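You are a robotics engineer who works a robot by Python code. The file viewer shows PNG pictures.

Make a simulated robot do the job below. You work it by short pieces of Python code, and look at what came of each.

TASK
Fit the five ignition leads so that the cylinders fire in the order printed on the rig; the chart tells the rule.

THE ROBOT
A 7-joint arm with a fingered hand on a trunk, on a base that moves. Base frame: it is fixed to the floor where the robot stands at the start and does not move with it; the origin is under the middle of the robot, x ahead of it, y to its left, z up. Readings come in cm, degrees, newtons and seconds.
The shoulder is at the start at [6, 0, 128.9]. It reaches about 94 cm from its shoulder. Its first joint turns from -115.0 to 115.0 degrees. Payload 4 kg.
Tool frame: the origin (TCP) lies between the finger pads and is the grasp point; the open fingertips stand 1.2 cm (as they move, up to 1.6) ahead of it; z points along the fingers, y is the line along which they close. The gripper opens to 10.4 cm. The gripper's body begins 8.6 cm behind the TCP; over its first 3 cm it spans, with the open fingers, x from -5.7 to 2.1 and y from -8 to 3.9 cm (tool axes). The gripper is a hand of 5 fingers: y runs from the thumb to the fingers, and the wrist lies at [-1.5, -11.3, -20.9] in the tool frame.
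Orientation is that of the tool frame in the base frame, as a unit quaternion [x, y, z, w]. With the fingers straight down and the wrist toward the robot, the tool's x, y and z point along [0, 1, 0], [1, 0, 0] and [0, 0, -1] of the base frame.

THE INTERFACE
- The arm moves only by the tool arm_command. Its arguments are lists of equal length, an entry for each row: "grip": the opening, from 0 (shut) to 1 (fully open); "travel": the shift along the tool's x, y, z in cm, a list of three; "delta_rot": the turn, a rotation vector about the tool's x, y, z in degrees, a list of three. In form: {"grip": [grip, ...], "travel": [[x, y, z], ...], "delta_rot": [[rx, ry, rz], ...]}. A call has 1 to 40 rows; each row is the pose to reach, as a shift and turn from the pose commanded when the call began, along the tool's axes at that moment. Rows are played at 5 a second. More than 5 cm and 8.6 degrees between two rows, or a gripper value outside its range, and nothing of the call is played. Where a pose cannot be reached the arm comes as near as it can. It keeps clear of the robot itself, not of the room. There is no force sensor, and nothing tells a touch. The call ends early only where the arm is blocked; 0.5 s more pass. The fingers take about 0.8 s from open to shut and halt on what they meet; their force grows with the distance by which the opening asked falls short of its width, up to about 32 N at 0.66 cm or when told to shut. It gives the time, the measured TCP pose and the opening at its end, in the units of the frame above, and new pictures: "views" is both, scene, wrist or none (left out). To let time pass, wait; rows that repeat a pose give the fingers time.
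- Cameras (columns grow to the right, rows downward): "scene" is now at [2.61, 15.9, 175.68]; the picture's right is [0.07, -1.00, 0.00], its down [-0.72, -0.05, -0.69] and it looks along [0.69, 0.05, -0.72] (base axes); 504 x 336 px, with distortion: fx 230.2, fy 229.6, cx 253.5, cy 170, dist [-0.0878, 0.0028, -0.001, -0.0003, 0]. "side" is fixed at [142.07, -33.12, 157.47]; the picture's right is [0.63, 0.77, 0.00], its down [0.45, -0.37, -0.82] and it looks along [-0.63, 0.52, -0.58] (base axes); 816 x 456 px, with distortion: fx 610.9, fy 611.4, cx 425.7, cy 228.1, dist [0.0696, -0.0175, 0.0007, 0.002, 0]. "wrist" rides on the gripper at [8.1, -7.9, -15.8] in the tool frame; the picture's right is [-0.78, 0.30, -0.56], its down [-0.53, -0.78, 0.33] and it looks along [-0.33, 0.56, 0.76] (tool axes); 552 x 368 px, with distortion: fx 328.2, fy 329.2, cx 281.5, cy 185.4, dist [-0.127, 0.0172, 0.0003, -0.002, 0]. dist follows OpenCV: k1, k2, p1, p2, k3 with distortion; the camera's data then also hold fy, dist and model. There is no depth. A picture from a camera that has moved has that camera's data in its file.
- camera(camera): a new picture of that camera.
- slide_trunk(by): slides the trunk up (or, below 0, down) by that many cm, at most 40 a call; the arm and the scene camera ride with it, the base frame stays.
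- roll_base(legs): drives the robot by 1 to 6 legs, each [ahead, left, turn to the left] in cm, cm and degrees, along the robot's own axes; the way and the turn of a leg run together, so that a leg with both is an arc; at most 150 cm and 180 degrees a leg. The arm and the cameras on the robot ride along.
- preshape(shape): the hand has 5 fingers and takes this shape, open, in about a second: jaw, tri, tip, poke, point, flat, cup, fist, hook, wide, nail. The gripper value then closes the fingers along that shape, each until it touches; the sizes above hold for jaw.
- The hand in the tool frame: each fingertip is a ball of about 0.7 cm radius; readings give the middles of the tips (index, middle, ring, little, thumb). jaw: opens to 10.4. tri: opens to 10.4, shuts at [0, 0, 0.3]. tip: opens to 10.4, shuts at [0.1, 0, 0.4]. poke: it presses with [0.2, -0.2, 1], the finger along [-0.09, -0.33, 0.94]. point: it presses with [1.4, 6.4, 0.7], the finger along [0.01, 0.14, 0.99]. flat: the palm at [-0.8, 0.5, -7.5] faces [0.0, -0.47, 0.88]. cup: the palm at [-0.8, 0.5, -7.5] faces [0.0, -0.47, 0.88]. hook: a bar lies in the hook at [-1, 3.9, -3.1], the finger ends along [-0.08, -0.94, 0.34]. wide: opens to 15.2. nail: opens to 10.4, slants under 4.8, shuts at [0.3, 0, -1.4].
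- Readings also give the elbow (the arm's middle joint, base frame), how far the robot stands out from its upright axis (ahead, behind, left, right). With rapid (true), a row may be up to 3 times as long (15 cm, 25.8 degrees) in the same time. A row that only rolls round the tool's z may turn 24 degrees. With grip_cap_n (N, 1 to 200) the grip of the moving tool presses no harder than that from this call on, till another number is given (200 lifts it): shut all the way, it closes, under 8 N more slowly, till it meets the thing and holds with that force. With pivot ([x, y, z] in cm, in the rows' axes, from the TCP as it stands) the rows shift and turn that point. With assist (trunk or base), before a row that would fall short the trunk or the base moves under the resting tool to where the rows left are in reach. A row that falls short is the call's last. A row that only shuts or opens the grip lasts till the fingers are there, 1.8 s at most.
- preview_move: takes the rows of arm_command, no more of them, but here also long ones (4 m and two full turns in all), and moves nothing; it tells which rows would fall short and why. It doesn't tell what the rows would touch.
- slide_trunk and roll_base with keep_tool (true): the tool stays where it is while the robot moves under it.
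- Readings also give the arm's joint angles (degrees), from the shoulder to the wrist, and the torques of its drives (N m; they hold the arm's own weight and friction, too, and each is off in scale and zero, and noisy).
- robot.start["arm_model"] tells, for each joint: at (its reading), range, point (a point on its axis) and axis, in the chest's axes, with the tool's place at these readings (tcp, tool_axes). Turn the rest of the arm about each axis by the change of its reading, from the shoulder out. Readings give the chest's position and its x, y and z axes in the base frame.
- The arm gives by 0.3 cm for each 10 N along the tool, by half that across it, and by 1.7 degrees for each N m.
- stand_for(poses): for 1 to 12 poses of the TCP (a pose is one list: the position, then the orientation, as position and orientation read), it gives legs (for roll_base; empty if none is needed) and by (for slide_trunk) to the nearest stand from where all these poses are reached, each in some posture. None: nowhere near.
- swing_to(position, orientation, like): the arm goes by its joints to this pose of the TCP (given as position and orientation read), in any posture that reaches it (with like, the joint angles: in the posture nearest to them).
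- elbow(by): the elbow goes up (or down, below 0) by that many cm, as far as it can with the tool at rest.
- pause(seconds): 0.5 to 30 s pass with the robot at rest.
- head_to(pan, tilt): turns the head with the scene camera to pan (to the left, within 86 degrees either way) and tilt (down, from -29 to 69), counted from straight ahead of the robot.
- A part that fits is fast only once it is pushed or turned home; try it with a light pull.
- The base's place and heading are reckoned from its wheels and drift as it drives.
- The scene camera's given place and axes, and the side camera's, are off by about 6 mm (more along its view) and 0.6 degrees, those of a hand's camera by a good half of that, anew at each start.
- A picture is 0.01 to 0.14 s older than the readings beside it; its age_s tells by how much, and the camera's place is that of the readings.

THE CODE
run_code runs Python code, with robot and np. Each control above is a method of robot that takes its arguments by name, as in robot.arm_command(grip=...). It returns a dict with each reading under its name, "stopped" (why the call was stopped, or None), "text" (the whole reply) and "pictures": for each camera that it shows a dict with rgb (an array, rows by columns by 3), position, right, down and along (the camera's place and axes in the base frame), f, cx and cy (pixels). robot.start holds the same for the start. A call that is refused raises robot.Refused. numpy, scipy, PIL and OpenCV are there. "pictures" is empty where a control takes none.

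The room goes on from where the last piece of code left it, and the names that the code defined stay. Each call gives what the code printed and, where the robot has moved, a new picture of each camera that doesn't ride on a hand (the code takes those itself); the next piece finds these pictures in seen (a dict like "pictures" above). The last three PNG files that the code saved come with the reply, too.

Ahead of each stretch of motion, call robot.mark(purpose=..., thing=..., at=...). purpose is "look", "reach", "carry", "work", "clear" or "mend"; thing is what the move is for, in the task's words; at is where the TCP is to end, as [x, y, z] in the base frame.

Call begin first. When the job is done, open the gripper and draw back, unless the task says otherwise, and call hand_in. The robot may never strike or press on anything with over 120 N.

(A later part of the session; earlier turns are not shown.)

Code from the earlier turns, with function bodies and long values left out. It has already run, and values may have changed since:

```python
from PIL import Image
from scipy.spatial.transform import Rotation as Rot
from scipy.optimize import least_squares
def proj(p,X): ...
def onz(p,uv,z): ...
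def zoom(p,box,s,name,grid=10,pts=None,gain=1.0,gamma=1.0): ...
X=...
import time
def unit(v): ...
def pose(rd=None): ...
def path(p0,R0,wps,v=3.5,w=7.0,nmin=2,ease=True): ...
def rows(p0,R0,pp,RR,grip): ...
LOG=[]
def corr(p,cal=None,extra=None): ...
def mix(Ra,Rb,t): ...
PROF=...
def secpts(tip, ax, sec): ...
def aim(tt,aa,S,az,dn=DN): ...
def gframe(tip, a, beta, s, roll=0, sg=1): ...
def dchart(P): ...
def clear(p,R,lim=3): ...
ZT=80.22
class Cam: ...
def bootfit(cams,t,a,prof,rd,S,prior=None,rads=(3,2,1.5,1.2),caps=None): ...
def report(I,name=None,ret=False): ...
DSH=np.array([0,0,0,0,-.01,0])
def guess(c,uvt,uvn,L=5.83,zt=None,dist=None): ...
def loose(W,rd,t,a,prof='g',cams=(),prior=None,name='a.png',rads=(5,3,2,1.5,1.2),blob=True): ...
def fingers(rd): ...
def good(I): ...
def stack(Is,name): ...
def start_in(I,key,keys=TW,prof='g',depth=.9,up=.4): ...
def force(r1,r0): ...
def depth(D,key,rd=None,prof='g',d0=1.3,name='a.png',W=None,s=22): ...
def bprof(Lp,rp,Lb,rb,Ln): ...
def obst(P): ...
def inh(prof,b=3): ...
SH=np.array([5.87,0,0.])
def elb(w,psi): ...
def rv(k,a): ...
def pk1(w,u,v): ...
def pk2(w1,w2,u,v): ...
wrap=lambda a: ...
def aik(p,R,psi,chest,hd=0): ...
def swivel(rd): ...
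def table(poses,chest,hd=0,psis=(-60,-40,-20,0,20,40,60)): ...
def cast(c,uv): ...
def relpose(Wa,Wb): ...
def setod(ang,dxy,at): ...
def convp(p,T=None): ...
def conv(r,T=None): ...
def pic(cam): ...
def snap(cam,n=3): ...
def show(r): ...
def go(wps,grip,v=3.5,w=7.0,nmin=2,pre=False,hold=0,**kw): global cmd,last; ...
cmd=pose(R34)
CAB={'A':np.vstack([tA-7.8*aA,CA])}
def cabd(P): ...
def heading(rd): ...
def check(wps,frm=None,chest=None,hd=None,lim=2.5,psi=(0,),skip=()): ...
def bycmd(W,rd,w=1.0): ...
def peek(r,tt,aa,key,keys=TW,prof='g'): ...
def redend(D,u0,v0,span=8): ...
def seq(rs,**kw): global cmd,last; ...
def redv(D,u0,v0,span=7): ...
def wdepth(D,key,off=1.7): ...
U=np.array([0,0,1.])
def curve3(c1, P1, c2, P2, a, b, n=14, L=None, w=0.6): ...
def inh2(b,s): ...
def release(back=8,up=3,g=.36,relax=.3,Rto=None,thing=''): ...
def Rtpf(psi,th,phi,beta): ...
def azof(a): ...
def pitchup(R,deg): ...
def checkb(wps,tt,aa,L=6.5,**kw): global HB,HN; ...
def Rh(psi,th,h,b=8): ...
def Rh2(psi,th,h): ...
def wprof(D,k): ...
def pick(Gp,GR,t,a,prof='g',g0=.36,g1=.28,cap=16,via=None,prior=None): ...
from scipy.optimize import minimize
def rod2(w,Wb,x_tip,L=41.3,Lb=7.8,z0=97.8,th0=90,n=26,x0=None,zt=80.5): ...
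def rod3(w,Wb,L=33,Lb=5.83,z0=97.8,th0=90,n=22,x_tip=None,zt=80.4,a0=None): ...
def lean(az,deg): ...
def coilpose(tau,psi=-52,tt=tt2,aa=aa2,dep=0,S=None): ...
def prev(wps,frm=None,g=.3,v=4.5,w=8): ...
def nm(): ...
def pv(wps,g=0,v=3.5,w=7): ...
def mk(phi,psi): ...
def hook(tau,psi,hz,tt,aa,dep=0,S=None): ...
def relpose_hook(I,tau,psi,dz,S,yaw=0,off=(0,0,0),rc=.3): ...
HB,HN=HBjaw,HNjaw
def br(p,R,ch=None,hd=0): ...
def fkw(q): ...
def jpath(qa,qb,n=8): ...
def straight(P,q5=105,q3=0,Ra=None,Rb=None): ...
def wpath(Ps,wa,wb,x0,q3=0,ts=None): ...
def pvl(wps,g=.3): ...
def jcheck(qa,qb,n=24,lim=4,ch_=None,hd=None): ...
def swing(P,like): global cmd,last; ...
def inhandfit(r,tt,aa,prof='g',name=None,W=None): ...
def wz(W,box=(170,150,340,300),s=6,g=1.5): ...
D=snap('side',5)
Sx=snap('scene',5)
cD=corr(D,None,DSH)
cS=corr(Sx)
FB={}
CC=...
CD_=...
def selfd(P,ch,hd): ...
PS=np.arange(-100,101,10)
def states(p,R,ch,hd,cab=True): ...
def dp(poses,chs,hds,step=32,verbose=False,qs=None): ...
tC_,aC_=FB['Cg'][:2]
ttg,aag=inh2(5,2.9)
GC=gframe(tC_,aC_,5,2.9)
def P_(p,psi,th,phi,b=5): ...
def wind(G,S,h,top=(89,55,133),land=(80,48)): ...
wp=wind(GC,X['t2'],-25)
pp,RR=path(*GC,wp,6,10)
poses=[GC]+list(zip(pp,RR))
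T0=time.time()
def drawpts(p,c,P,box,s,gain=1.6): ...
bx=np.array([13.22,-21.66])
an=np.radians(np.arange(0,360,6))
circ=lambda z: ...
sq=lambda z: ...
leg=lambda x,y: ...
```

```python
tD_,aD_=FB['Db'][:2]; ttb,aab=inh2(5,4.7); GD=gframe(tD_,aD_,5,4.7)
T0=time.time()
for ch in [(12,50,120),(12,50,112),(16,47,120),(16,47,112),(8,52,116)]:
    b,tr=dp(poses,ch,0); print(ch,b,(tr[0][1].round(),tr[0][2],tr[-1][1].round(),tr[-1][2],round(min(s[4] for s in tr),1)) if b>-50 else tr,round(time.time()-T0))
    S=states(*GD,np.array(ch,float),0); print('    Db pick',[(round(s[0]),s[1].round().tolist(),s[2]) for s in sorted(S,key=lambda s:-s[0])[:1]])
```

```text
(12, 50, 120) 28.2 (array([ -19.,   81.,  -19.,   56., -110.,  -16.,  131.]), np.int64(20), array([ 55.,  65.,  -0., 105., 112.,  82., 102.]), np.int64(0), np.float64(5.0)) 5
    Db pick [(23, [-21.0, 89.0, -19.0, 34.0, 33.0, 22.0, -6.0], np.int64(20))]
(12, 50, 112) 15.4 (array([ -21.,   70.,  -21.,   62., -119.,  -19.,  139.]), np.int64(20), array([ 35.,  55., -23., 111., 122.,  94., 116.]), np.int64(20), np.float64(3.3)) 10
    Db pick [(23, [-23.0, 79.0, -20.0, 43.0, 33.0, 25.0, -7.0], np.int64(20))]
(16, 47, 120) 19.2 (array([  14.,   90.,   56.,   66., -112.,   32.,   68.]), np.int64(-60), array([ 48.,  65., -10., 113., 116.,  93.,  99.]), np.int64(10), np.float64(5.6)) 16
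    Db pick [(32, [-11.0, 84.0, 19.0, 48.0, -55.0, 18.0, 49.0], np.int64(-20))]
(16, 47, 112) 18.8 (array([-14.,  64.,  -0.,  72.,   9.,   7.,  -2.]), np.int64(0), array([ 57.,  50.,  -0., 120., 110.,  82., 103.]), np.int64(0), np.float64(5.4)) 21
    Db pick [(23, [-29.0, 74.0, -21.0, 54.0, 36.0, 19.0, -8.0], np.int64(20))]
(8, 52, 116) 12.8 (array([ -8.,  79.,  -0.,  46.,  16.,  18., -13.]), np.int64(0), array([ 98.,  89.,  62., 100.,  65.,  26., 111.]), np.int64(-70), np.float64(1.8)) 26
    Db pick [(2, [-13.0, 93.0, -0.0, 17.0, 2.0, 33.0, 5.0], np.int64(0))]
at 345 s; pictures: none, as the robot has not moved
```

```python
def rod4(z0,th0,w=2e-4,Wb=25*2e-4,L=41.3,Lb=7.8,n=16,zt=80.6,x_tip=None,a0=None):
    l=L/n; ls=np.r_[[l]*n,Lb]; k=np.r_[2,[1]*(n-1),2]/l
    def pts(a): return np.vstack([[0,z0],np.array([0,z0])+np.cumsum(ls[:,None]*np.c_[np.cos(a),np.sin(a)],0)])
    def E(a):
        P=pts(a); d=np.diff(np.r_[np.radians(th0),a])
        return 100*(.5*(k*d*d).sum()+w*l*((P[:n,1]+P[1:n+1,1])/2).sum()+Wb*(P[n,1]*.6+P[n+1,1]*.4)+.1*(np.minimum(P[:,1]-zt,0)**2).sum()+(0 if x_tip is None else .1*(P[-1,0]-x_tip)**2))
    a=minimize(E,np.linspace(np.radians(th0),-.9,n+1) if a0 is None else a0,method='BFGS').x; P=pts(a)
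    return P,(np.radians(th0)-a[0])*2/l,-.2*np.minimum(P[:,1]-zt,0).sum(),a
for th,zs_ in ((-75,(127,128.5)),(-60,(122,125,127)),(-40,(116,120,124)),(-20,(112,116,120)),(0,(108,113,118)),(30,(103,108,113)),(60,(100,103,107)),(75,(99,102)),(90,(98,100,102))):
    print(th,[(z,P[-1].round(0).tolist(),'M',round(M,3),'N',round(N,4),'end',round(np.degrees(a[-1]))) for z in zs_ for P,M,N,a in [rod4(z,th)]])
print('lift, zero moment:')
for z in (86,92,100,108,116,122,126,128):
    b=min((abs(rod4(z,th)[1]),th) for th in range(-85,1,5)); P,M,N,a=rod4(z,b[1]); print(z,b[1],P[-1].round(0),round(np.degrees(a[-1])),round(N,4))
```

```text
-75 [(127, [15.0, 81.0], 'M', np.float64(0.015), 'N', np.float64(0.0059), 'end', -62), (128.5, [10.0, 81.0], 'M', np.float64(0.018), 'N', np.float64(0.0056), 'end', -73)]
-60 [(122, [25.0, 81.0], 'M', np.float64(0.031), 'N', np.float64(0.0059), 'end', -43), (125, [20.0, 81.0], 'M', np.float64(0.034), 'N', np.float64(0.0057), 'end', -56), (127, [16.0, 81.0], 'M', np.float64(0.038), 'N', np.float64(0.0054), 'end', -67)]
-40 [(116, [33.0, 81.0], 'M', np.float64(0.053), 'N', np.float64(0.0059), 'end', -31), (120, [29.0, 81.0], 'M', np.float64(0.058), 'N', np.float64(0.0056), 'end', -43), (124, [22.0, 81.0], 'M', np.float64(0.064), 'N', np.float64(0.0052), 'end', -60)]
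-20 [(112, [37.0, 81.0], 'M', np.float64(0.077), 'N', np.float64(0.0057), 'end', -28), (116, [33.0, 81.0], 'M', np.float64(0.081), 'N', np.float64(0.0055), 'end', -39), (120, [28.0, 81.0], 'M', np.float64(0.087), 'N', np.float64(0.0051), 'end', -53)]
0 [(108, [40.0, 81.0], 'M', np.float64(0.098), 'N', np.float64(0.0055), 'end', -26), (113, [36.0, 81.0], 'M', np.float64(0.105), 'N', np.float64(0.0052), 'end', -40), (118, [29.0, 81.0], 'M', np.float64(0.114), 'N', np.float64(0.0047), 'end', -57)]
30 [(103, [41.0, 81.0], 'M', np.float64(0.127), 'N', np.float64(0.005), 'end', -29), (108, [38.0, 81.0], 'M', np.float64(0.134), 'N', np.float64(0.0047), 'end', -42), (113, [32.0, 81.0], 'M', np.float64(0.144), 'N', np.float64(0.0042), 'end', -57)]
60 [(100, [40.0, 81.0], 'M', np.float64(0.149), 'N', np.float64(0.0044), 'end', -38), (103, [37.0, 81.0], 'M', np.float64(0.154), 'N', np.float64(0.0042), 'end', -46), (107, [33.0, 81.0], 'M', np.float64(0.163), 'N', np.float64(0.0037), 'end', -57)]
75 [(99, [38.0, 81.0], 'M', np.float64(0.157), 'N', np.float64(0.004), 'end', -44), (102, [35.0, 81.0], 'M', np.float64(0.164), 'N', np.float64(0.0037), 'end', -51)]
90 [(98, [35.0, 81.0], 'M', np.float64(0.163), 'N', np.float64(0.0035), 'end', -49), (100, [34.0, 81.0], 'M', np.float64(0.167), 'N', np.float64(0.0033), 'end', -54), (102, [32.0, 81.0], 'M', np.float64(0.173), 'N', np.float64(0.003), 'end', -59)]
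lift, zero moment:
86 -20 [48. 81.] 0 0.0101
92 -40 [46. 81.] 0 0.0097
100 -55 [42. 81.] 0 0.0085
108 -70 [35. 81.] -1 0.0068
116 -80 [29. 81.] -19 0.0065
122 -80 [23. 81.] -38 0.0063
126 -85 [16. 81.] -54 0.0062
128 -85 [11. 81.] -66 0.0061
at 345 s; pictures: none, as the robot has not moved
```

```python
def neckpose(n,R,tt,aa,Lb):   # pose that puts the boot's neck end at n
    return np.array(n,float)-R@(tt-aa*Lb),R
def windA(G,tt,aa,Lb,hz,land,ztop=131,xl=2.5):
    psi0=azof(G[1]@aa); n0=G[0]+G[1]@(tt-aa*Lb); ph=psi0-hz; L_=np.array(land,float); o=[]
    for dx,dy,z,th,f,k in ((0,0,83.5,-7,0,0),(.3,-.5,88,-24,.02,0),(1,-1.2,95,-42,.1,0),(xl*.8,-2,104,-58,.25,0),(xl,-2.5,114,-71,.48,0),(xl*.8,-3,123,-80,.72,.1),(0,-3,128.5,-85,.88,.5),(0,0,ztop,-90,1,1)):
        xy=(n0[:2]+[dx,dy])*(1-k)+L_*k; o.append(neckpose(np.r_[xy,z],Rtpf(psi0,th,ph*f,5),tt,aa,Lb))
    return o
def windB(S,hz,land,tt,aa,Lb,tab):
    L_=np.array(land,float); e=S[:2]-L_; Dd=np.linalg.norm(e); e/=Dd
    return [neckpose(np.r_[L_+e*d*Dd,z],Rtpf(hz-90,th,-90,5),tt,aa,Lb) for th,z,d in tab]
TAB=((-75,128.5,.22),(-58,125.5,.46),(-35,121.5,.66),(-5,117,.79),(30,111.5,.86),(55,105,.9),(70,101.5,.94))
hz=-32; land=(78,48.5)
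wA=windA(GC,ttg,aag,5.83,hz,land); wB=windB(X['t2'],hz,land,ttg,aag,5.83,TAB)+[aim(ttg,aag,X['t2']+U*.3,hz)]
pp,RR=path(*GC,wA+wB,6,10); poses=[GC]+list(zip(pp,RR)); CH=np.array([12,49,120.]); HD=-25
b,tr=dp(poses,CH,HD,verbose=3); print(b)
checkb(wA+wB,ttg,aag,L=5,frm=GC,chest=CH,hd=HD,lim=4,psi=(20,))
def best(P,ch=CH,hd=HD):
    S=states(*P,np.array(ch,float),hd); o={}
    for s in S:
        k=int(np.sign(s[1][5]))
        if s[0]>o.get(k,(-99,))[0]: o[k]=(round(s[0]),s[1].round().astype(int).tolist(),int(s[2]),round(s[4],1))
    return o
print('Db',best(GD))
tt_,aa_=inh2(18,5.3)
for h in (-70,-85,-100): Pw=aim(tt_,aa_,X['w2']-3.3*U,h); print('w2',h,best(Pw),clear(*Pw,2))
for h in (-10,-25): Pw=aim(*inh2(8,5.3),X['w1']-3.3*U,h); print('w1',h,best(Pw),clear(*Pw,2))
for h in (0,15): Pw=aim(*inh2(12,3.5),X['tY']-1.5*U,h); print('tY',h,best(Pw),clear(*Pw,2))
```

```text
0 [87. 65. 81.] [-34  81  10  52 -24  11  22] psi -10 m 50 c 4.6
3 [87. 65. 87.] [-18  79  30  57  -3  12  -8] psi -30 m 55 c 4.2
6 [88. 63. 96.] [  5  90  67  66 -39  10   8] psi -70 m 64 c 4.4
9 [ 89.  62. 105.] [  8  81  59  78 -48 -19  39] psi -60 m 74 c 5.9
12 [ 89.  61. 113.] [ -9  62  34  87 -12 -52  47] psi -30 m 63 c 6.3
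15 [ 89.  60. 120.] [-25  54  25  87  23 -69  44] psi -20 m 46 c 7.8
18 [ 87.  58. 127.] [-41  50  13  79  56 -79  38] psi -10 m 36 c 9.4
21 [ 80.  52. 133.] [-69  45 -28  77  98 -78  31] psi 20 m 37 c 8.2
24 [ 74.  42. 131.] [-77  41 -48  90 117 -65  42] psi 30 m 35 c 10.2
27 [ 69.  32. 126.] [-79  34 -59 107 119 -41  61] psi 30 m 33 c 12.0
30 [ 66.  26. 121.] [-75  32 -67 116 119 -16  77] psi 30 m 36 c 15.6
33 [ 65.  24. 116.] [-70  40 -76 122 119  17  97] psi 40 m 30 c 17.0
36 [ 64.  23. 112.] [-48  36 -59 126 136  37  88] psi 30 m 26 c 19.4
39 [ 64.  22. 105.] [-16  42 -30 125 141  59  86] psi 20 m 23 c 17.1
42 [64. 21. 98.] [ -1  59 -21 118 140  84  96] psi 20 m 24 c 15.4
45 [63. 21. 97.] [ 13  65  -9 113 132  91 100] psi 10 m 24 c 12.7
22.6
53 rows, margin 4 {'table': (0.8, 'body1', 0), 'cap': (2.6, 'stem0', 52), 'tY': (3.6, 'stem0', 52), 't2': (0.2, 'stem0', 52), 't4': (2.2, 'mtip', 47), 'tC': (1.6, 'body0', 52), 'cabA': (2.9, 'mtip', 50), 'cabY': (2.2, 'body0', 52)}
Db {-1: (16, [-39, 93, 19, 25, 147, -27, -155], -20, np.float64(2.0)), 1: (23, [-50, 94, -29, 25, 37, 27, 2], 30, np.float64(2.8))}
w2 -70 {-1: (20, [32, 98, 69, 88, -2, -63, -152], -80, np.float64(2.6)), 1: (5, [-5, 67, 10, 88, -159, 55, 83], -10, np.float64(0.9))} {'block': (0.6, 'itip')}
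w2 -85 {-1: (31, [-37, 74, -29, 80, 63, -37, -88], 30, np.float64(3.8)), 1: (31, [-37, 74, -29, 80, -117, 37, 92], 30, np.float64(3.8))} {'block': (0.6, 'itip')}
w2 -100 {-1: (45, [-16, 75, 10, 67, 66, -64, -120], -10, np.float64(5.7)), 1: (45, [-16, 75, 10, 67, -114, 64, 60], -10, np.float64(5.7))} {'block': (0.6, 'itip')}
w1 -10 {1: (65, [38, 84, 44, 86, 84, 39, 107], -50, np.float64(9.6)), -1: (66, [38, 84, 44, 86, -96, -39, -72], -50, np.float64(9.6))} {'block': (0.6, 'itip'), 'cap': (0.9, 'cam')}
w1 -25 {1: (47, [48, 101, 64, 94, 117, 23, 58], -80, np.float64(7.6)), -1: (58, [40, 89, 51, 94, -61, -36, -108], -60, np.float64(8.9))} {'block': (0.6, 'itip')}
tY 0 {-1: (43, [46, 72, 20, 81, -116, -72, -50], -20, np.float64(13.0)), 1: (42, [46, 72, 20, 81, 64, 72, 130], -20, np.float64(13.0))} {'tY': (0.7, 'itip'), 't2': (1.5, 'idip'), 'tC': (0.6, 'mtip')}
tY 15 {-1: (29, [43, 78, 19, 65, -129, -86, -41], -20, np.float64(12.4)), 1: (29, [43, 78, 19, 65, 51, 86, 139], -20, np.float64(12.4))} {'tY': (0.7, 'itip'), 'tC': (0.9, 'mtip')}
at 345 s; pictures: none, as the robot has not moved
```

```python
p,R=cmd; h=unit(np.r_[R[:2,2],0]); p1=p-.3*U
Rb=Rot.from_euler('z',24.5,degrees=True).as_matrix()@GC[1]
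wps=[(p1-2.5*h+.4*U,R),(p1-6.5*h+2.5*U,R),(np.array([57.5,17,107.]),mix(R,Rb,.35)),(np.array([59.5,16,119.]),Rb)]
check(wps,frm=(p1,R),lim=3,psi=(0,)); print(pv(wps,.3))
pp,RR=path(p1,R,wps,v=2.6,w=7.5); print(len(pp))
rs=[(p1,R,0),(p1,R,.24),(p1-.3*h,R,.24)]+[(a,b,g) for a,b,g in zip(pp[1:],RR[1:],np.interp(np.arange(len(pp)-1),[0,4,12],[.24,.24,.4]))]
print(robot.preview_move(**rows(*cmd,np.array([x[0] for x in rs]),np.array([x[1] for x in rs]),[x[2] for x in rs]))['text'][:600])
```

```text
19 rows, margin 34 {'tY': (2.0, 'ttip', 0), 't2': (1.6, 'itip', 0), 't3': (2.1, 'ttip', 0), 't4': (1.8, 'mtip', 0), 'tC': (-0.6, 'rtip', 0), 'cabA': (2.4, 'mtip', 0), 'cabY': (0.1, 'rtip', 0)}
(19, 'every row is in reach')
18
every row is in reach
fingertips at the last pose, as now bent (base frame): [[60.3, 16.9, 118.5], [61.0, 15.4, 118.4], [61.7, 13.8, 118.7], [62.4, 12.4, 119.8], [58.4, 15.0, 118.7]]
at 345 s; pictures: scene, side
```

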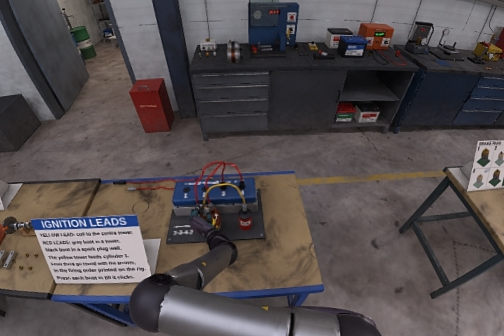

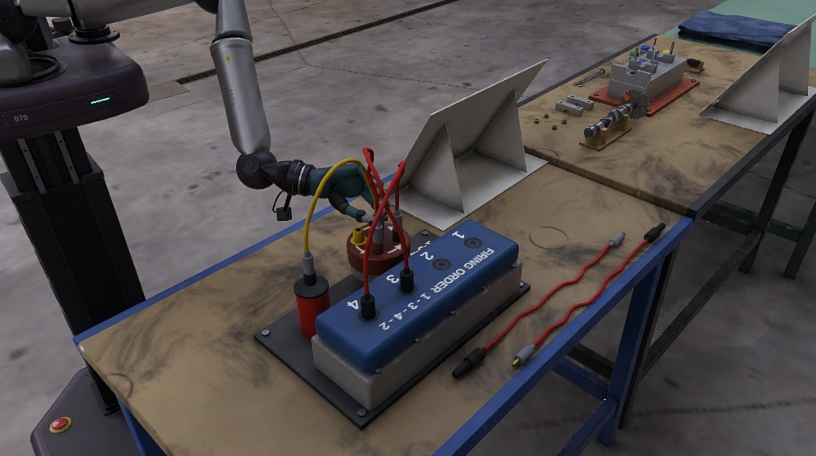

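```python
robot.mark(purpose='clear',thing='yellow lead',at=[59.5,16,119])
r=seq(rs,views='both'); S0=convp(seen['scene']) if False else r['pictures']['scene']; W0=r['pictures']['wrist']
print(r['chest position'],r['robot x, y, heading'],r['stands out'])
D1=snap('side',4); zoom(D1,(290,130,430,320),6,nm(),grid=10,gain=1.3)
```

```text
t 349.6 pos [59.59, 15.96, 119.03] w 3.98  q [-60, 27, -25, 101, 31, 19, -16] elbow [27.0, -8.0, 160.0] tips [[0.62, 2.77, 0.44], [-1.12, 2.82, 0.43], [-0.02, -2.79, 0.27]] err [ 0.09 -0.04  0.03] [-0.1  0.1  0.2]
[13.2, -21.37, 128.69] [13.21, -21.67, -0.5] [53.4, 27.6, 41.8, 27.6]
at 350 s; pictures: scene, side, p44.png
```

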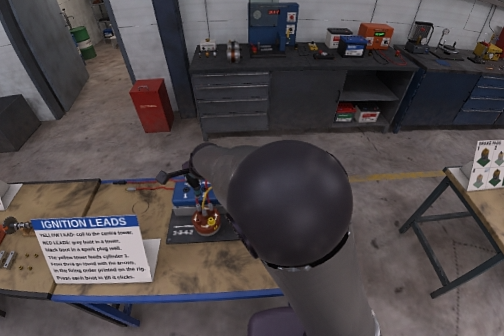

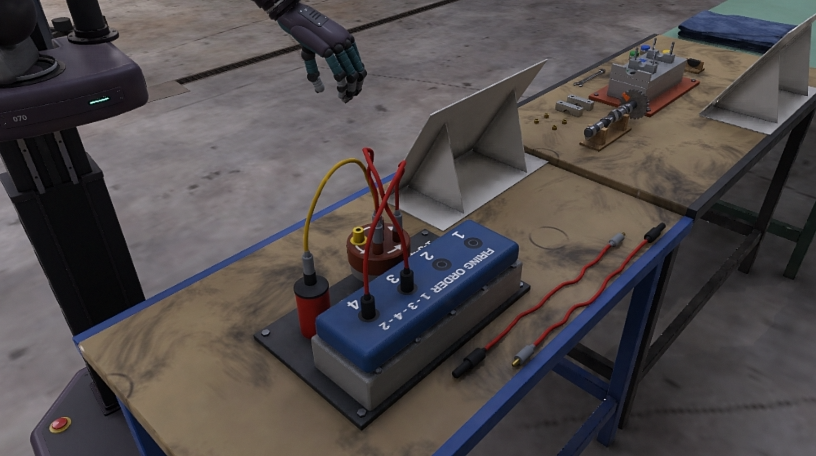

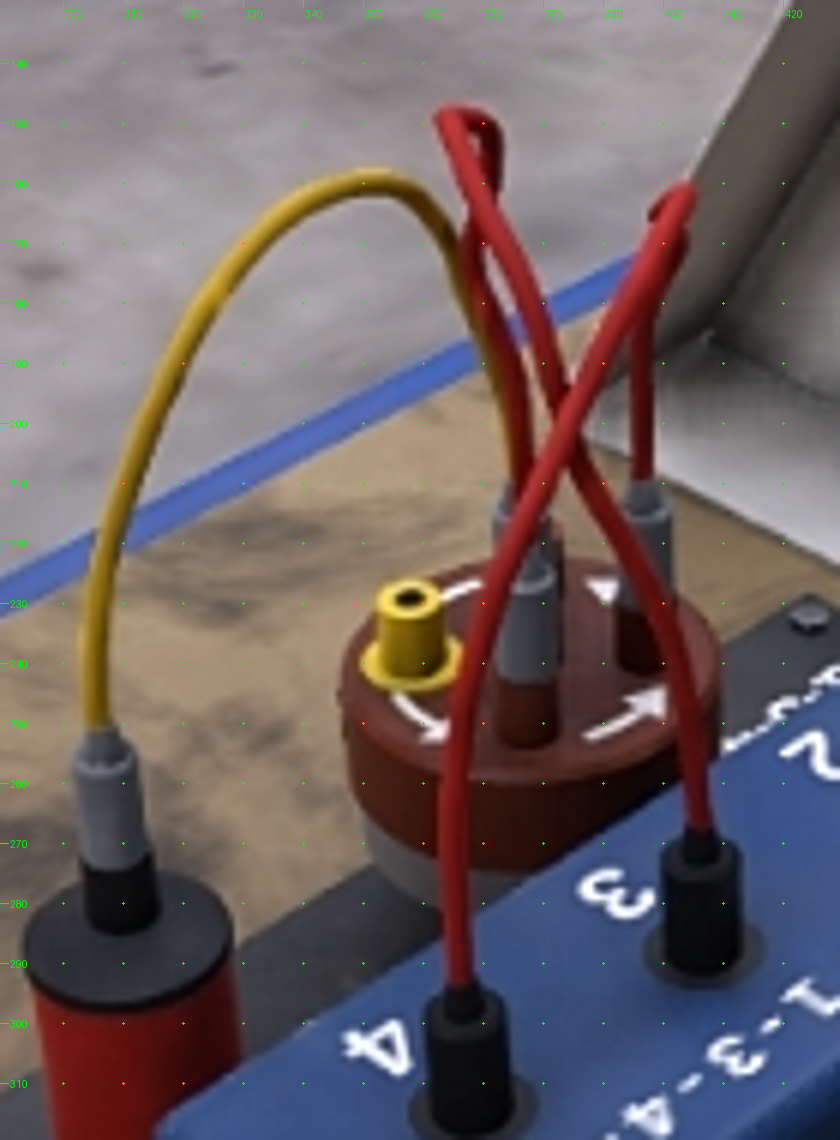

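```python
robot.mark(purpose='look',thing='floor on the way to the far red leads',at=[59.5,16,119])
r=conv(robot.head_to(pan=80,tilt=62)); Sf=r['pictures']['scene']
an=np.radians(np.arange(0,360,6)); circ=lambda b,z:np.c_[b[0]+30*np.cos(an),b[1]+30*np.sin(an),np.full(len(an),z)]
drawpts(Sf,corr(Sf),[(circ((12,49),0),'yellow'),(circ((8.5,14),0),'cyan'),(leg(34,74.5),'red')],(0,0,504,336),3,1.2).save(nm())
```

```text
at 351 s; pictures: scene, side, p45.png
```

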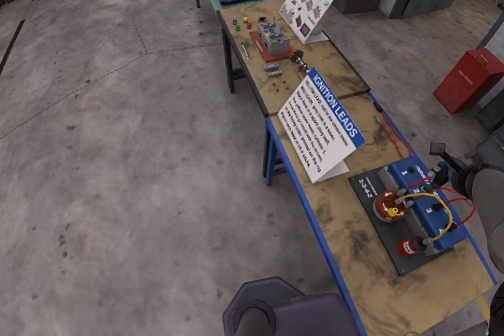

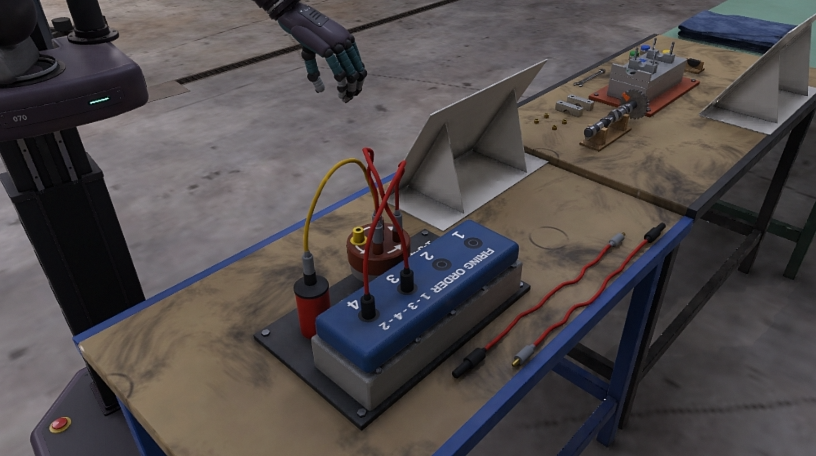

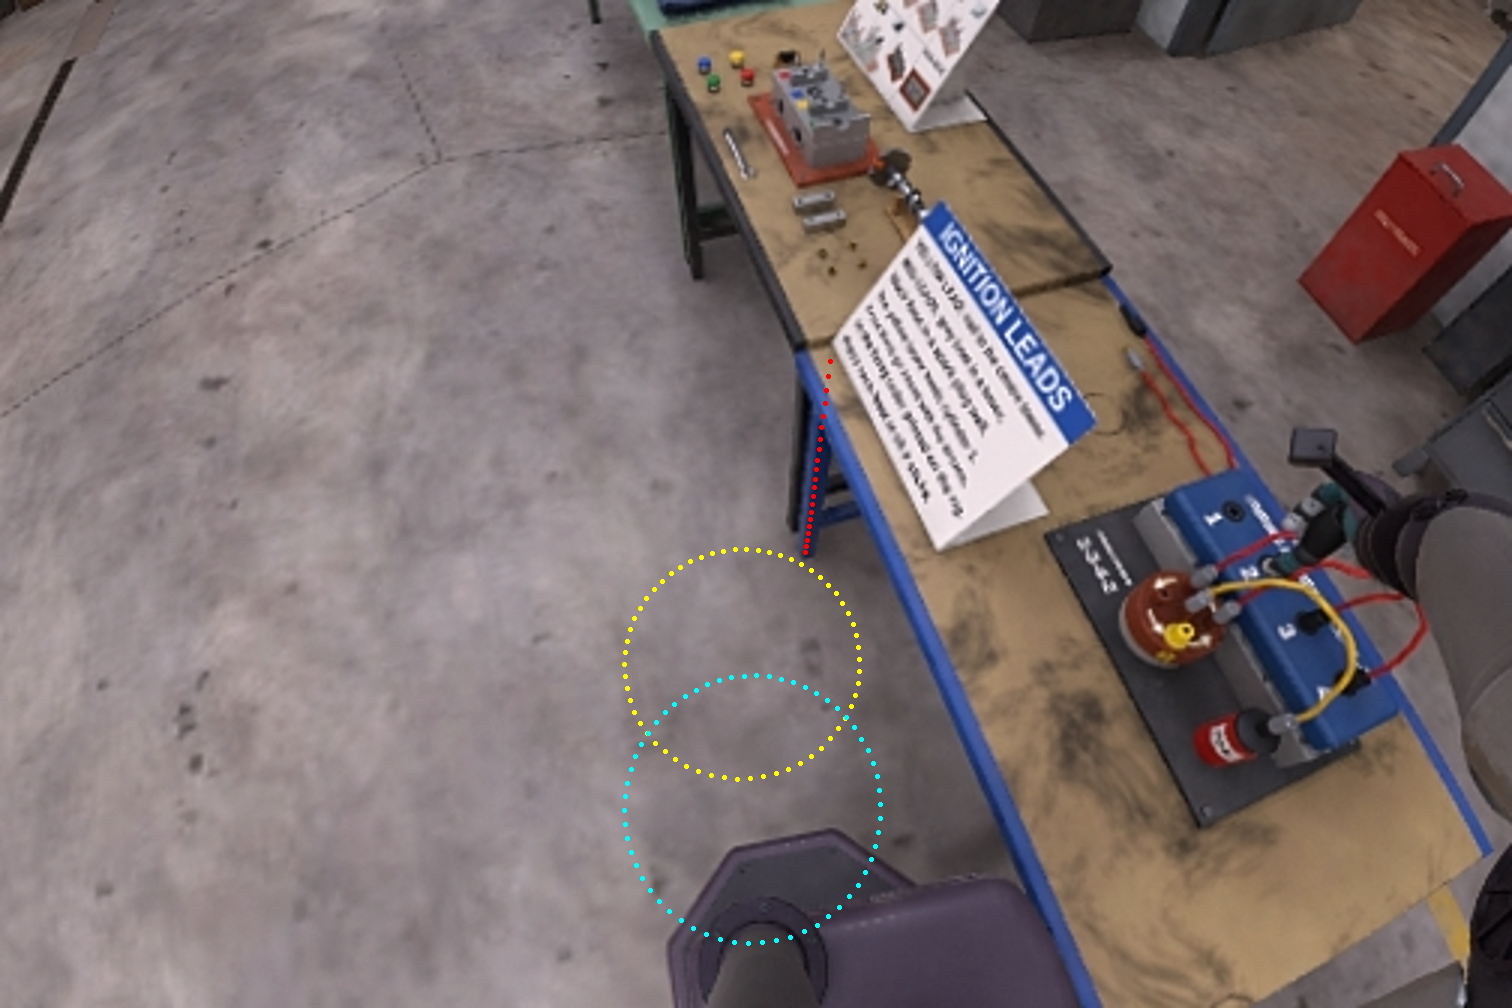

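```python
robot.mark(purpose='reach',thing="red lead's grey boot (far lead)",at=[86.9,65.3,81.4])
r=conv(robot.roll_base(legs=[[-16.8,69.1,-24.7]])); last=r; LOG.append(r); show(r); print(r['robot x, y, heading'],r['chest position'],heading(r))
if not r['stopped'] and r['position'][0]>66:
    r=conv(robot.slide_trunk(by=-9)); last=r; show(r); print(r['chest position'])
    r=conv(robot.head_to(pan=14,tilt=46)); last=r
cmd=pose(last); print(cmd)
```

```text
t 355.7 pos [69.58, 65.14, 119.14] w 3.98  q [-60, 27, -24, 101, 31, 19, -16] elbow [30.0, 57.0, 160.0] tips [[0.62, 2.77, 0.44], [-1.12, 2.82, 0.43], [-0.02, -2.79, 0.27]][12.12, 49.54, -24.1] [11.97, 49.64, 128.7] -23.98646763903464
t 357.4 pos [69.36, 65.34, 110.26] w 3.98  q [-61, 27, -25, 101, 31, 19, -16] elbow [30.0, 56.0, 151.0] tips [[0.62, 2.77, 0.44], [-1.12, 2.82, 0.43], [-0.02, -2.79, 0.27]][12.02, 49.87, 119.56]
(array([ 69.53,  65.33, 110.06]), array([[-0.1664343 ,  0.98592749, -0.01570385],
       [ 0.98236523,  0.16716689,  0.0837483 ],
       [ 0.08519491, -0.00148833, -0.99636319]]))
at 359 s; pictures: scene, side
```

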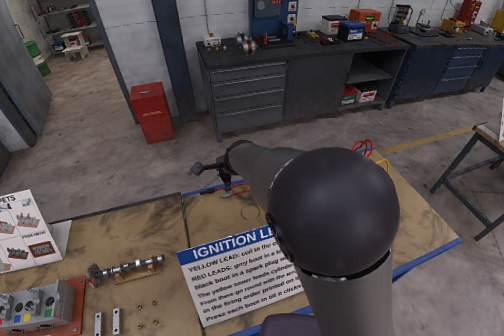

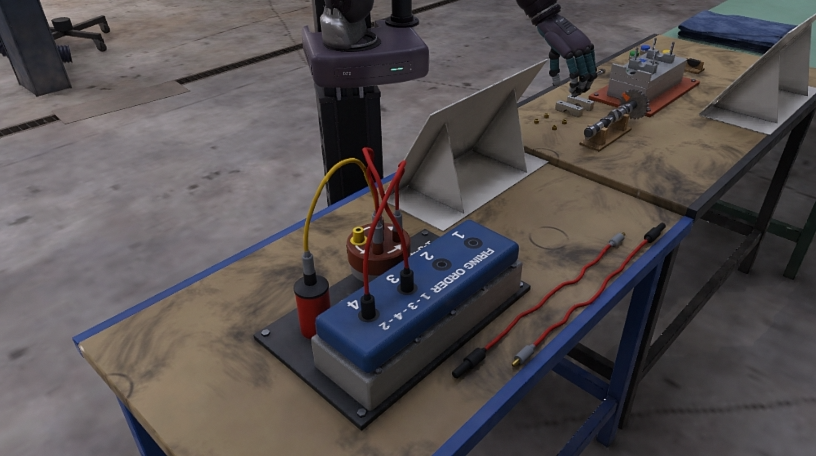

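```python
W=snap('wrist',3); cW=corr(W)
def bootpts(t,a,prof): return np.vstack([secpts(t,a,s)[::3] for s in PROF[prof]])
ring=lambda c,r_:np.c_[c[0]+r_*np.cos(an),c[1]+r_*np.sin(an),np.full(len(an),c[2])][::3]
P=[(bootpts(*FB[k][:3]),'yellow') for k in FB]+[(CC,'cyan'),(CD_,'cyan')]+[(ring(X[k],1.9),'lime') for k in ('w1','w2')]
drawpts(W,cW,P,(0,0,552,368),3,1.2).save(nm())
```

```text
at 359 s; pictures: p46.png
```

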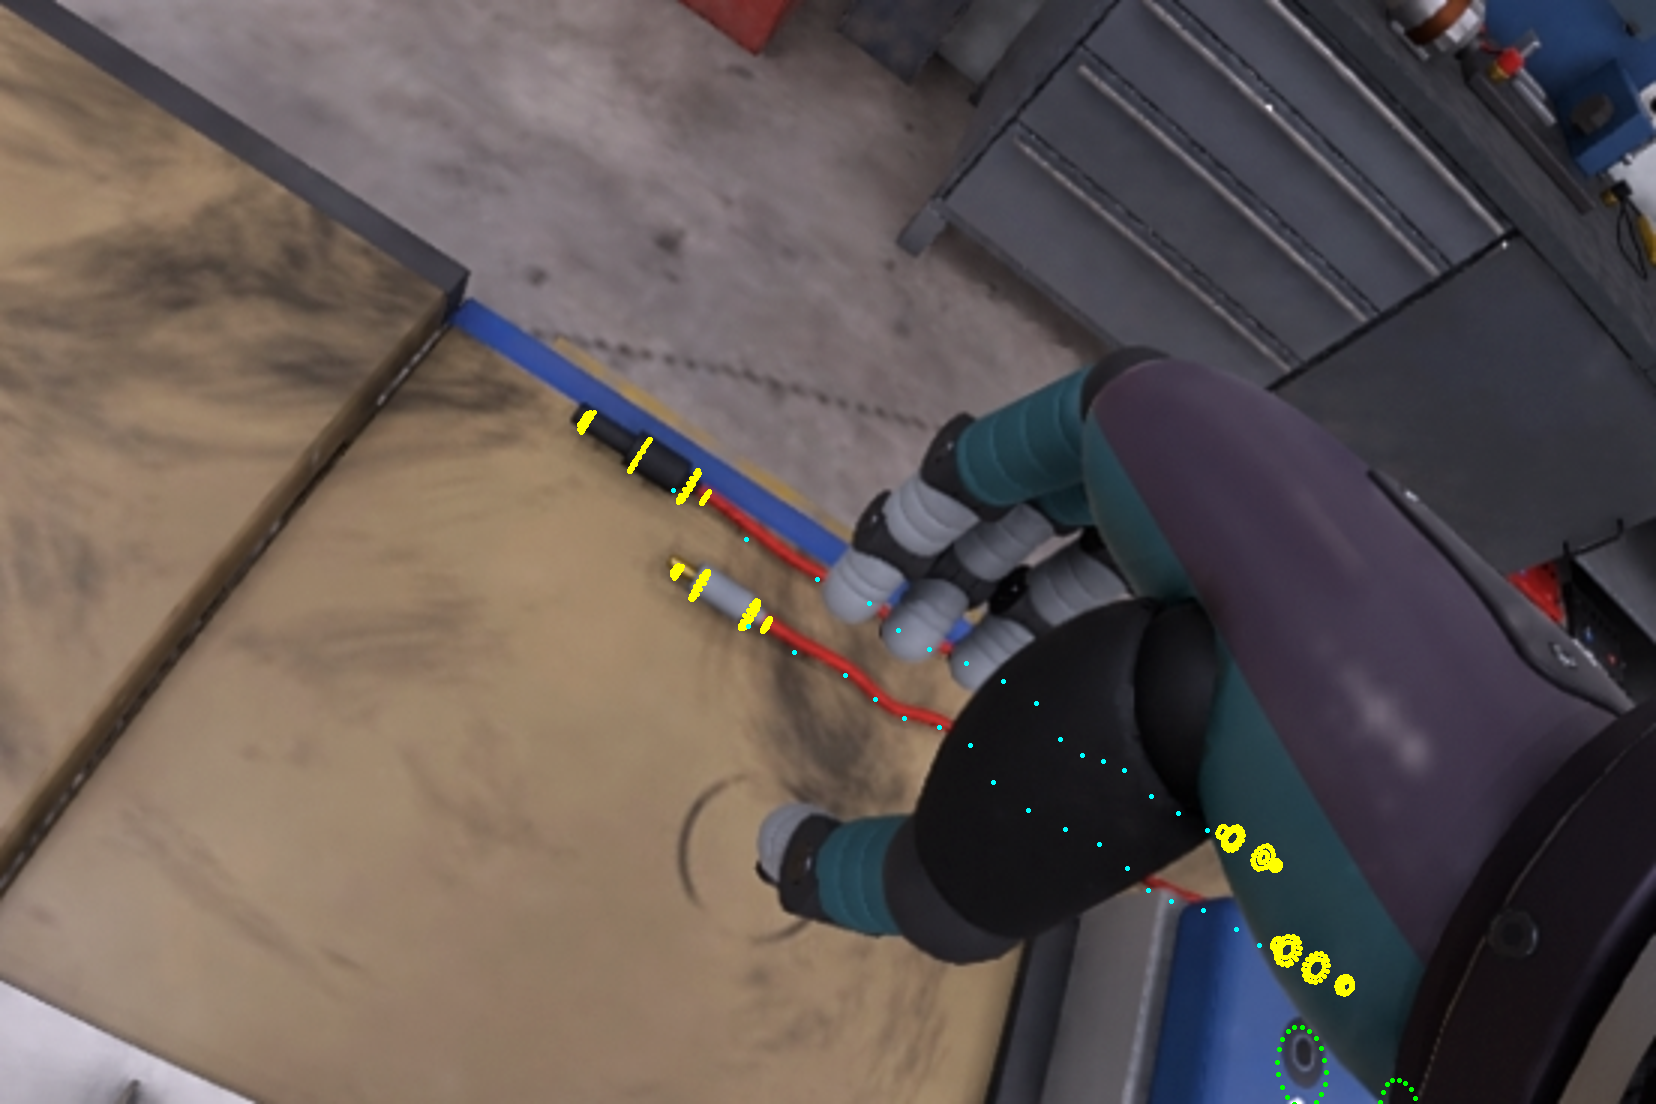

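```python
zoom(W,(400,320,470,368),14,nm(),grid=5,gain=1.3,pts=proj(cW,np.array([X['w1']])))
S1=snap('scene',5); cS1=corr(S1)
pts=np.vstack([CAB['A'],CAB['B'],CAB['Y'],[X['coil']]])
drawpts(S1,cS1,[(pts,'cyan'),(np.array([[44.9,-30.6,ZT],[108.5,-23,ZT],[92.8,86.7,ZT],[30,77.6,ZT]]),'lime'),(bootpts(*FB['Db'][:3]),'yellow'),(bootpts(*FB['Cg'][:3]),'yellow')],(160,120,480,336),5,1.2).save(nm())
D2=snap('side',4); cD=corr(D2,None,DSH); p,R=pose(); ft=p+np.array(last['fingertips'])@R.T
drawpts(D2,cD,[(ft,'yellow')],(520,20,620,110),10,1.4).save(nm())
for k in ('Cg','Db'):
    t,a,pf,_=FB[k]; c=Cam(cW); z=t[2]
    t2,a2,q=bootfit([c],t+[.2,.3,0],a,pf,last,{},lambda t,a:np.r_[(t[2]-z)/.03,a[2]/.02],rads=(4,3,2,1.5,1.2)); print(k,(t2-t).round(2),(azof(a2)-azof(a)).round(1),q)
```

```text
Cg [0.36 0.47 0.  ] -2.2 [(48, 0.88)]
Db [ 0.1   0.57 -0.  ] -0.1 [(67, 0.88)]
at 359 s; pictures: p47.png, p48.png, p49.png
```

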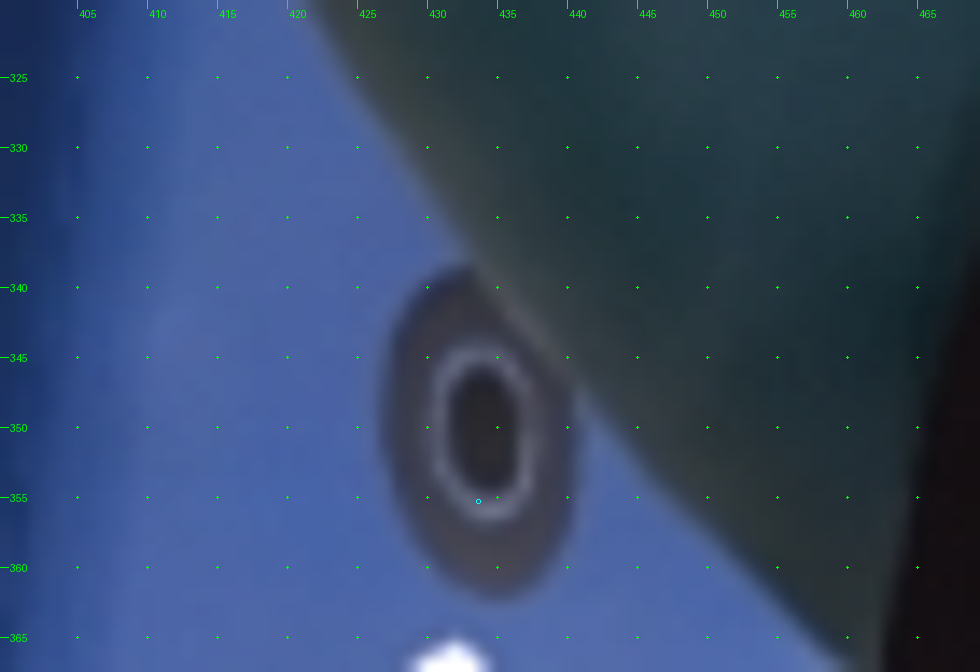

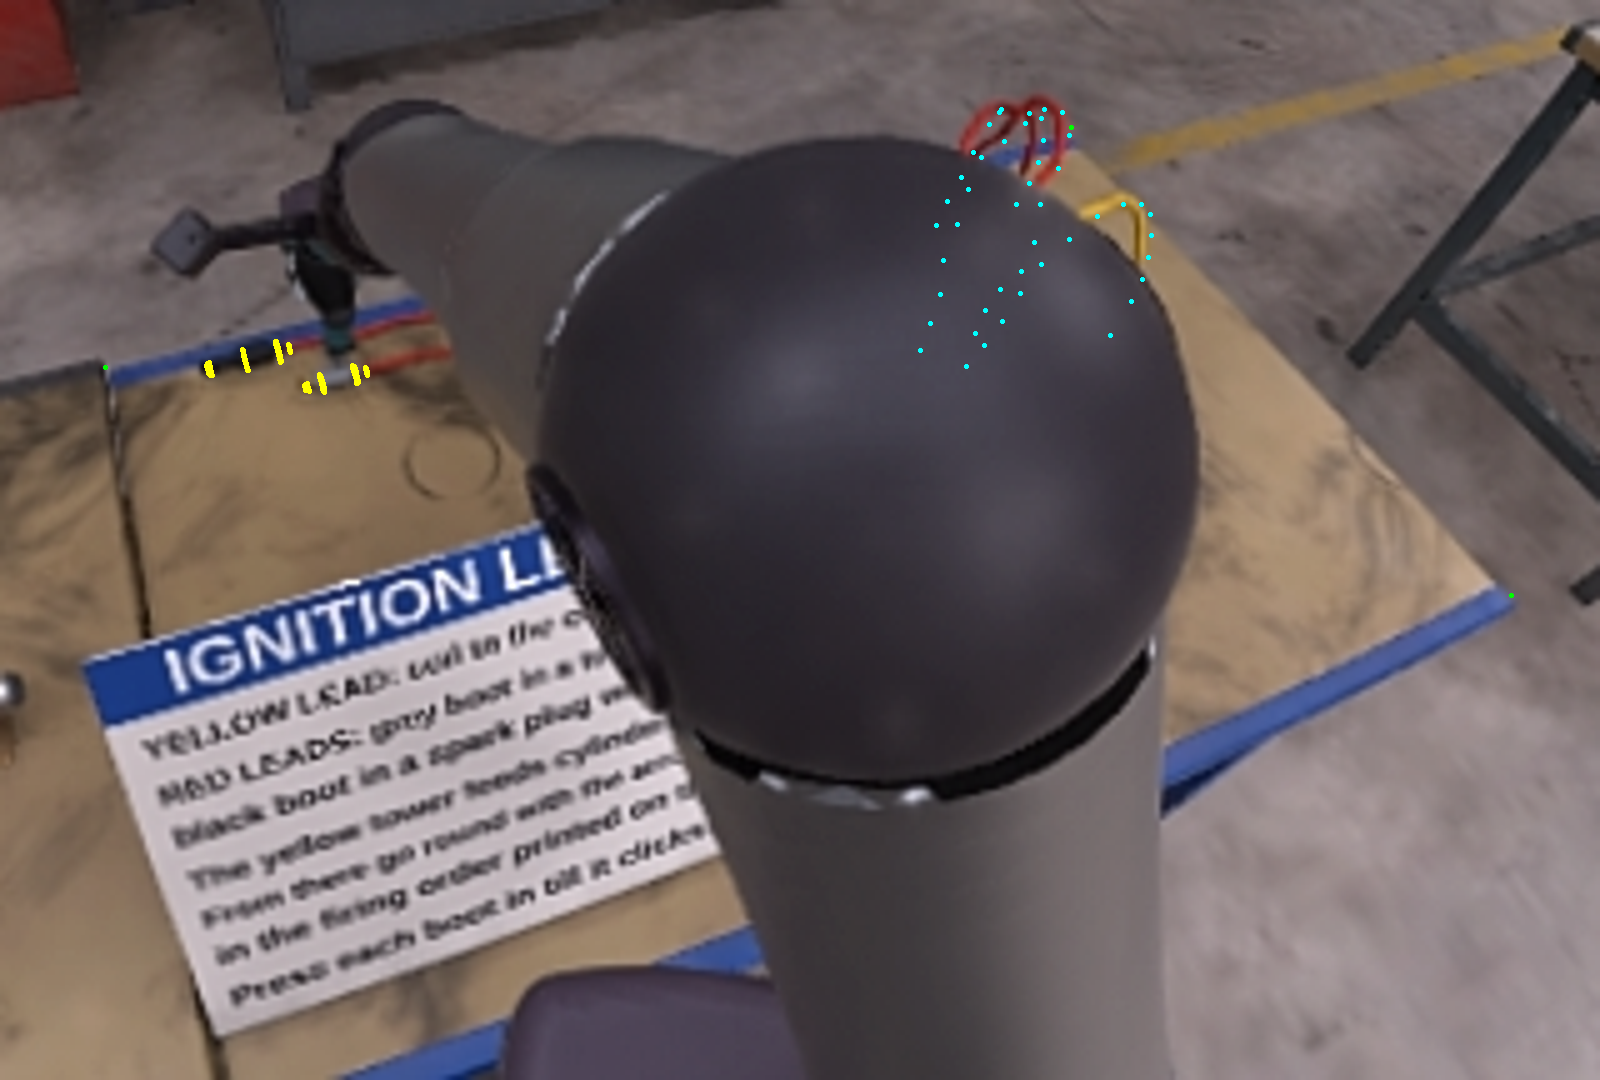

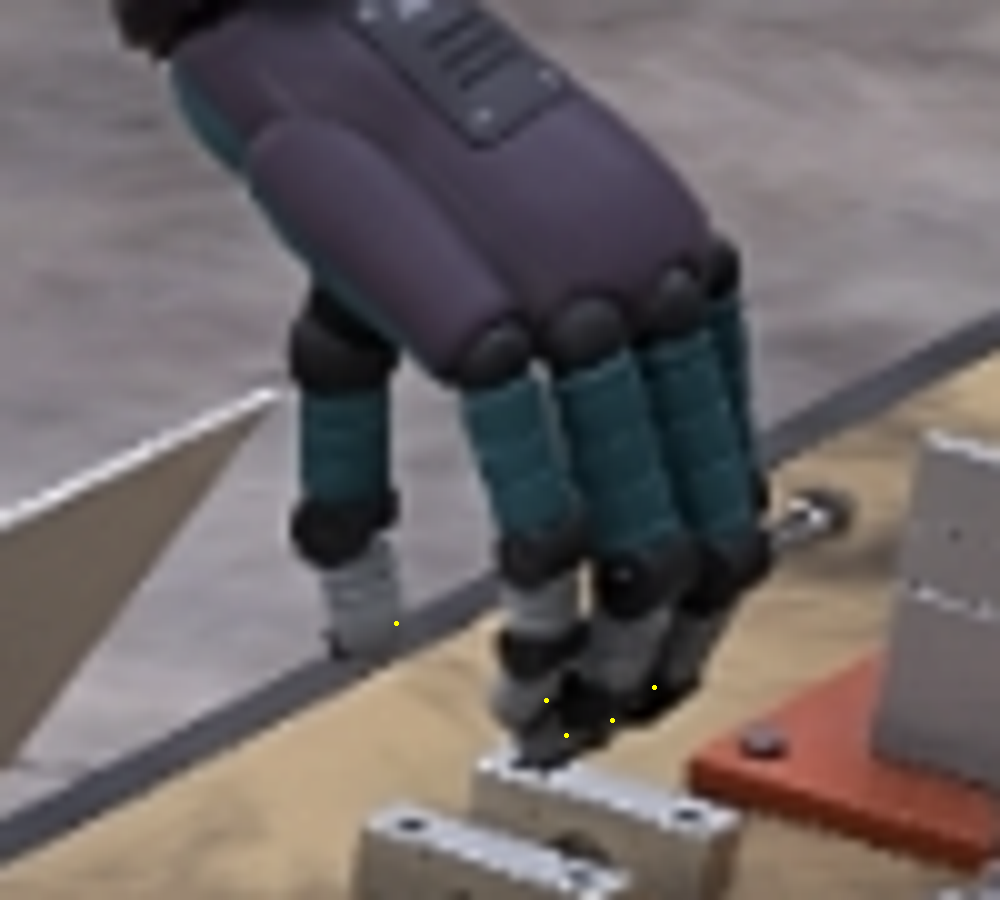

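```python
w1a=onz(cW,(434,350.3),X['w1'][2]); print((w1a-X['w1']).round(2))
Ap=np.array([FB['Cg'][0]+[.27,.47,0],FB['Db'][0]+[.1,.57,0],w1a])[:,:2]; Mp=np.array([FB['Cg'][0],FB['Db'][0],X['w1']])[:,:2]
at=np.array([80,40.])
def f(x):
    c,s=np.cos(np.radians(x[0])),np.sin(np.radians(x[0])); return (((Ap-at)@np.array([[c,s],[-s,c]]))+at+x[1:]-Mp).ravel()
s=least_squares(f,[0,0,0]); print(s.x.round(2),s.fun.round(2))
```

```text
[0.72 0.14 0.  ]
[-0.79 -0.62 -0.31] [ 0.05  0.06 -0.    0.11 -0.04 -0.18]
at 359 s; pictures: none, as the robot has not moved
```

```python
def rereg(ang,dxy,at):
    global last,cmd
    T=setod(ang,np.array(dxy),np.array(at,float)); last=conv(last,T); cmd=(T[0]@cmd[0]+T[1],T[0]@cmd[1])
    if 'cmd' in last: last['cmd']=cmd
    return T
last['pictures']={}
rereg(-.72,(-.6,-.3),(80,40)); print(cmd[0],last['chest position'],heading(last))
hz=-32; land=(78,48.5)
wA=windA(GC,ttg,aag,5.83,hz,land); wB=windB(X['t2'],hz,land,ttg,aag,5.83,TAB)+[aim(ttg,aag,X['t2']+U*.3,hz)]
pre=[(GC[0]+[-3,0,14],GC[1]),(GC[0]+[0,0,4],GC[1])]
print(pv(pre+[GC]))
def pvw(wps,n=39,full=False,frm=None):
    pp,RR=path(*cmd,wps,3,6,ease=False); i=np.unique(np.linspace(0,len(pp)-1,n+1).round().astype(int))[1:]
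    t=robot.preview_move(**rows(*cmd,pp[i],RR[i],0))['text']; return t if full else t.split('\nfingertips')[0], pp[i],RR[i]
print(pvw([GC]+wA)[0])
t,pp,RR=pvw([GC]+wA+wB); print(t); print(np.c_[np.arange(1,len(pp)+1),pp.round(0),np.degrees(np.arcsin(-(RR@aag)[:,2])).round()].astype(int).tolist())
```

```text
[ 69.24912446  65.15956649 110.06      ] [11.57, 50.41, 119.58] -24.706467639034642
(13, 'every row is in reach')
every row is in reach
would fall short: row 39 (row 39: the arm would meet the robot's body; short by 0.8 cm and 9.0 degrees; another posture of the arm reaches the last pose; with assist the robot looks for a place from which the rows are in reach)
code204:16: RuntimeWarning: invalid value encountered in arcsin
  t,pp,RR=pvw([GC]+wA+wB); print(t); print(np.c_[np.arange(1,len(pp)+1),pp.round(0),np.degrees(np.arcsin(-(RR@aag)[:,2])).round()].astype(int).tolist())
code204:16: RuntimeWarning: invalid value encountered in cast
  t,pp,RR=pvw([GC]+wA+wB); print(t); print(np.c_[np.arange(1,len(pp)+1),pp.round(0),np.degrees(np.arcsin(-(RR@aag)[:,2])).round()].astype(int).tolist())
[[1, 76, 65, 95, 0], [2, 79, 65, 90, 0], [3, 83, 65, 85, 0], [4, 85, 65, 83, 0], [5, 87, 65, 81, 0], [6, 87, 65, 81, 0], [7, 87, 65, 86, -12], [8, 87, 64, 89, -23], [9, 87, 64, 92, -30], [10, 88, 63, 97, -41], [11, 88, 63, 101, -48], [12, 89, 62, 105, -56], [13, 89, 62, 108, -60], [14, 89, 61, 112, -65], [15, 89, 61, 116, -69], [16, 89, 61, 118, -72], [17, 89, 60, 121, -75], [18, 88, 59, 124, -79], [19, 87, 58, 128, -82], [20, 84, 56, 130, -83], [21, 81, 53, 132, -86], [22, 78, 49, 134, -90], [23, 75, 44, 132, -79], [24, 73, 40, 131, -71], [25, 71, 35, 128, -60], [26, 69, 31, 126, -48], [27, 68, 29, 124, -41], [28, 66, 27, 122, -29], [29, 65, 25, 120, -17], [30, 65, 24, 117, -5], [31,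 65, 24, 116, 3], [32, 64, 23, 113, 15], [33, 64, 22, 111, 27], [34, 64, 22, 109, 35], [35, 64, 22, 105, 46], [36, 64, 22, 102, 58], [37, 64, 21, 99, 70], [38, 64, 21, 98, 78], [39, 63, 21, 97, -9223372036854775808]]
at 359 s; pictures: scene, side
```

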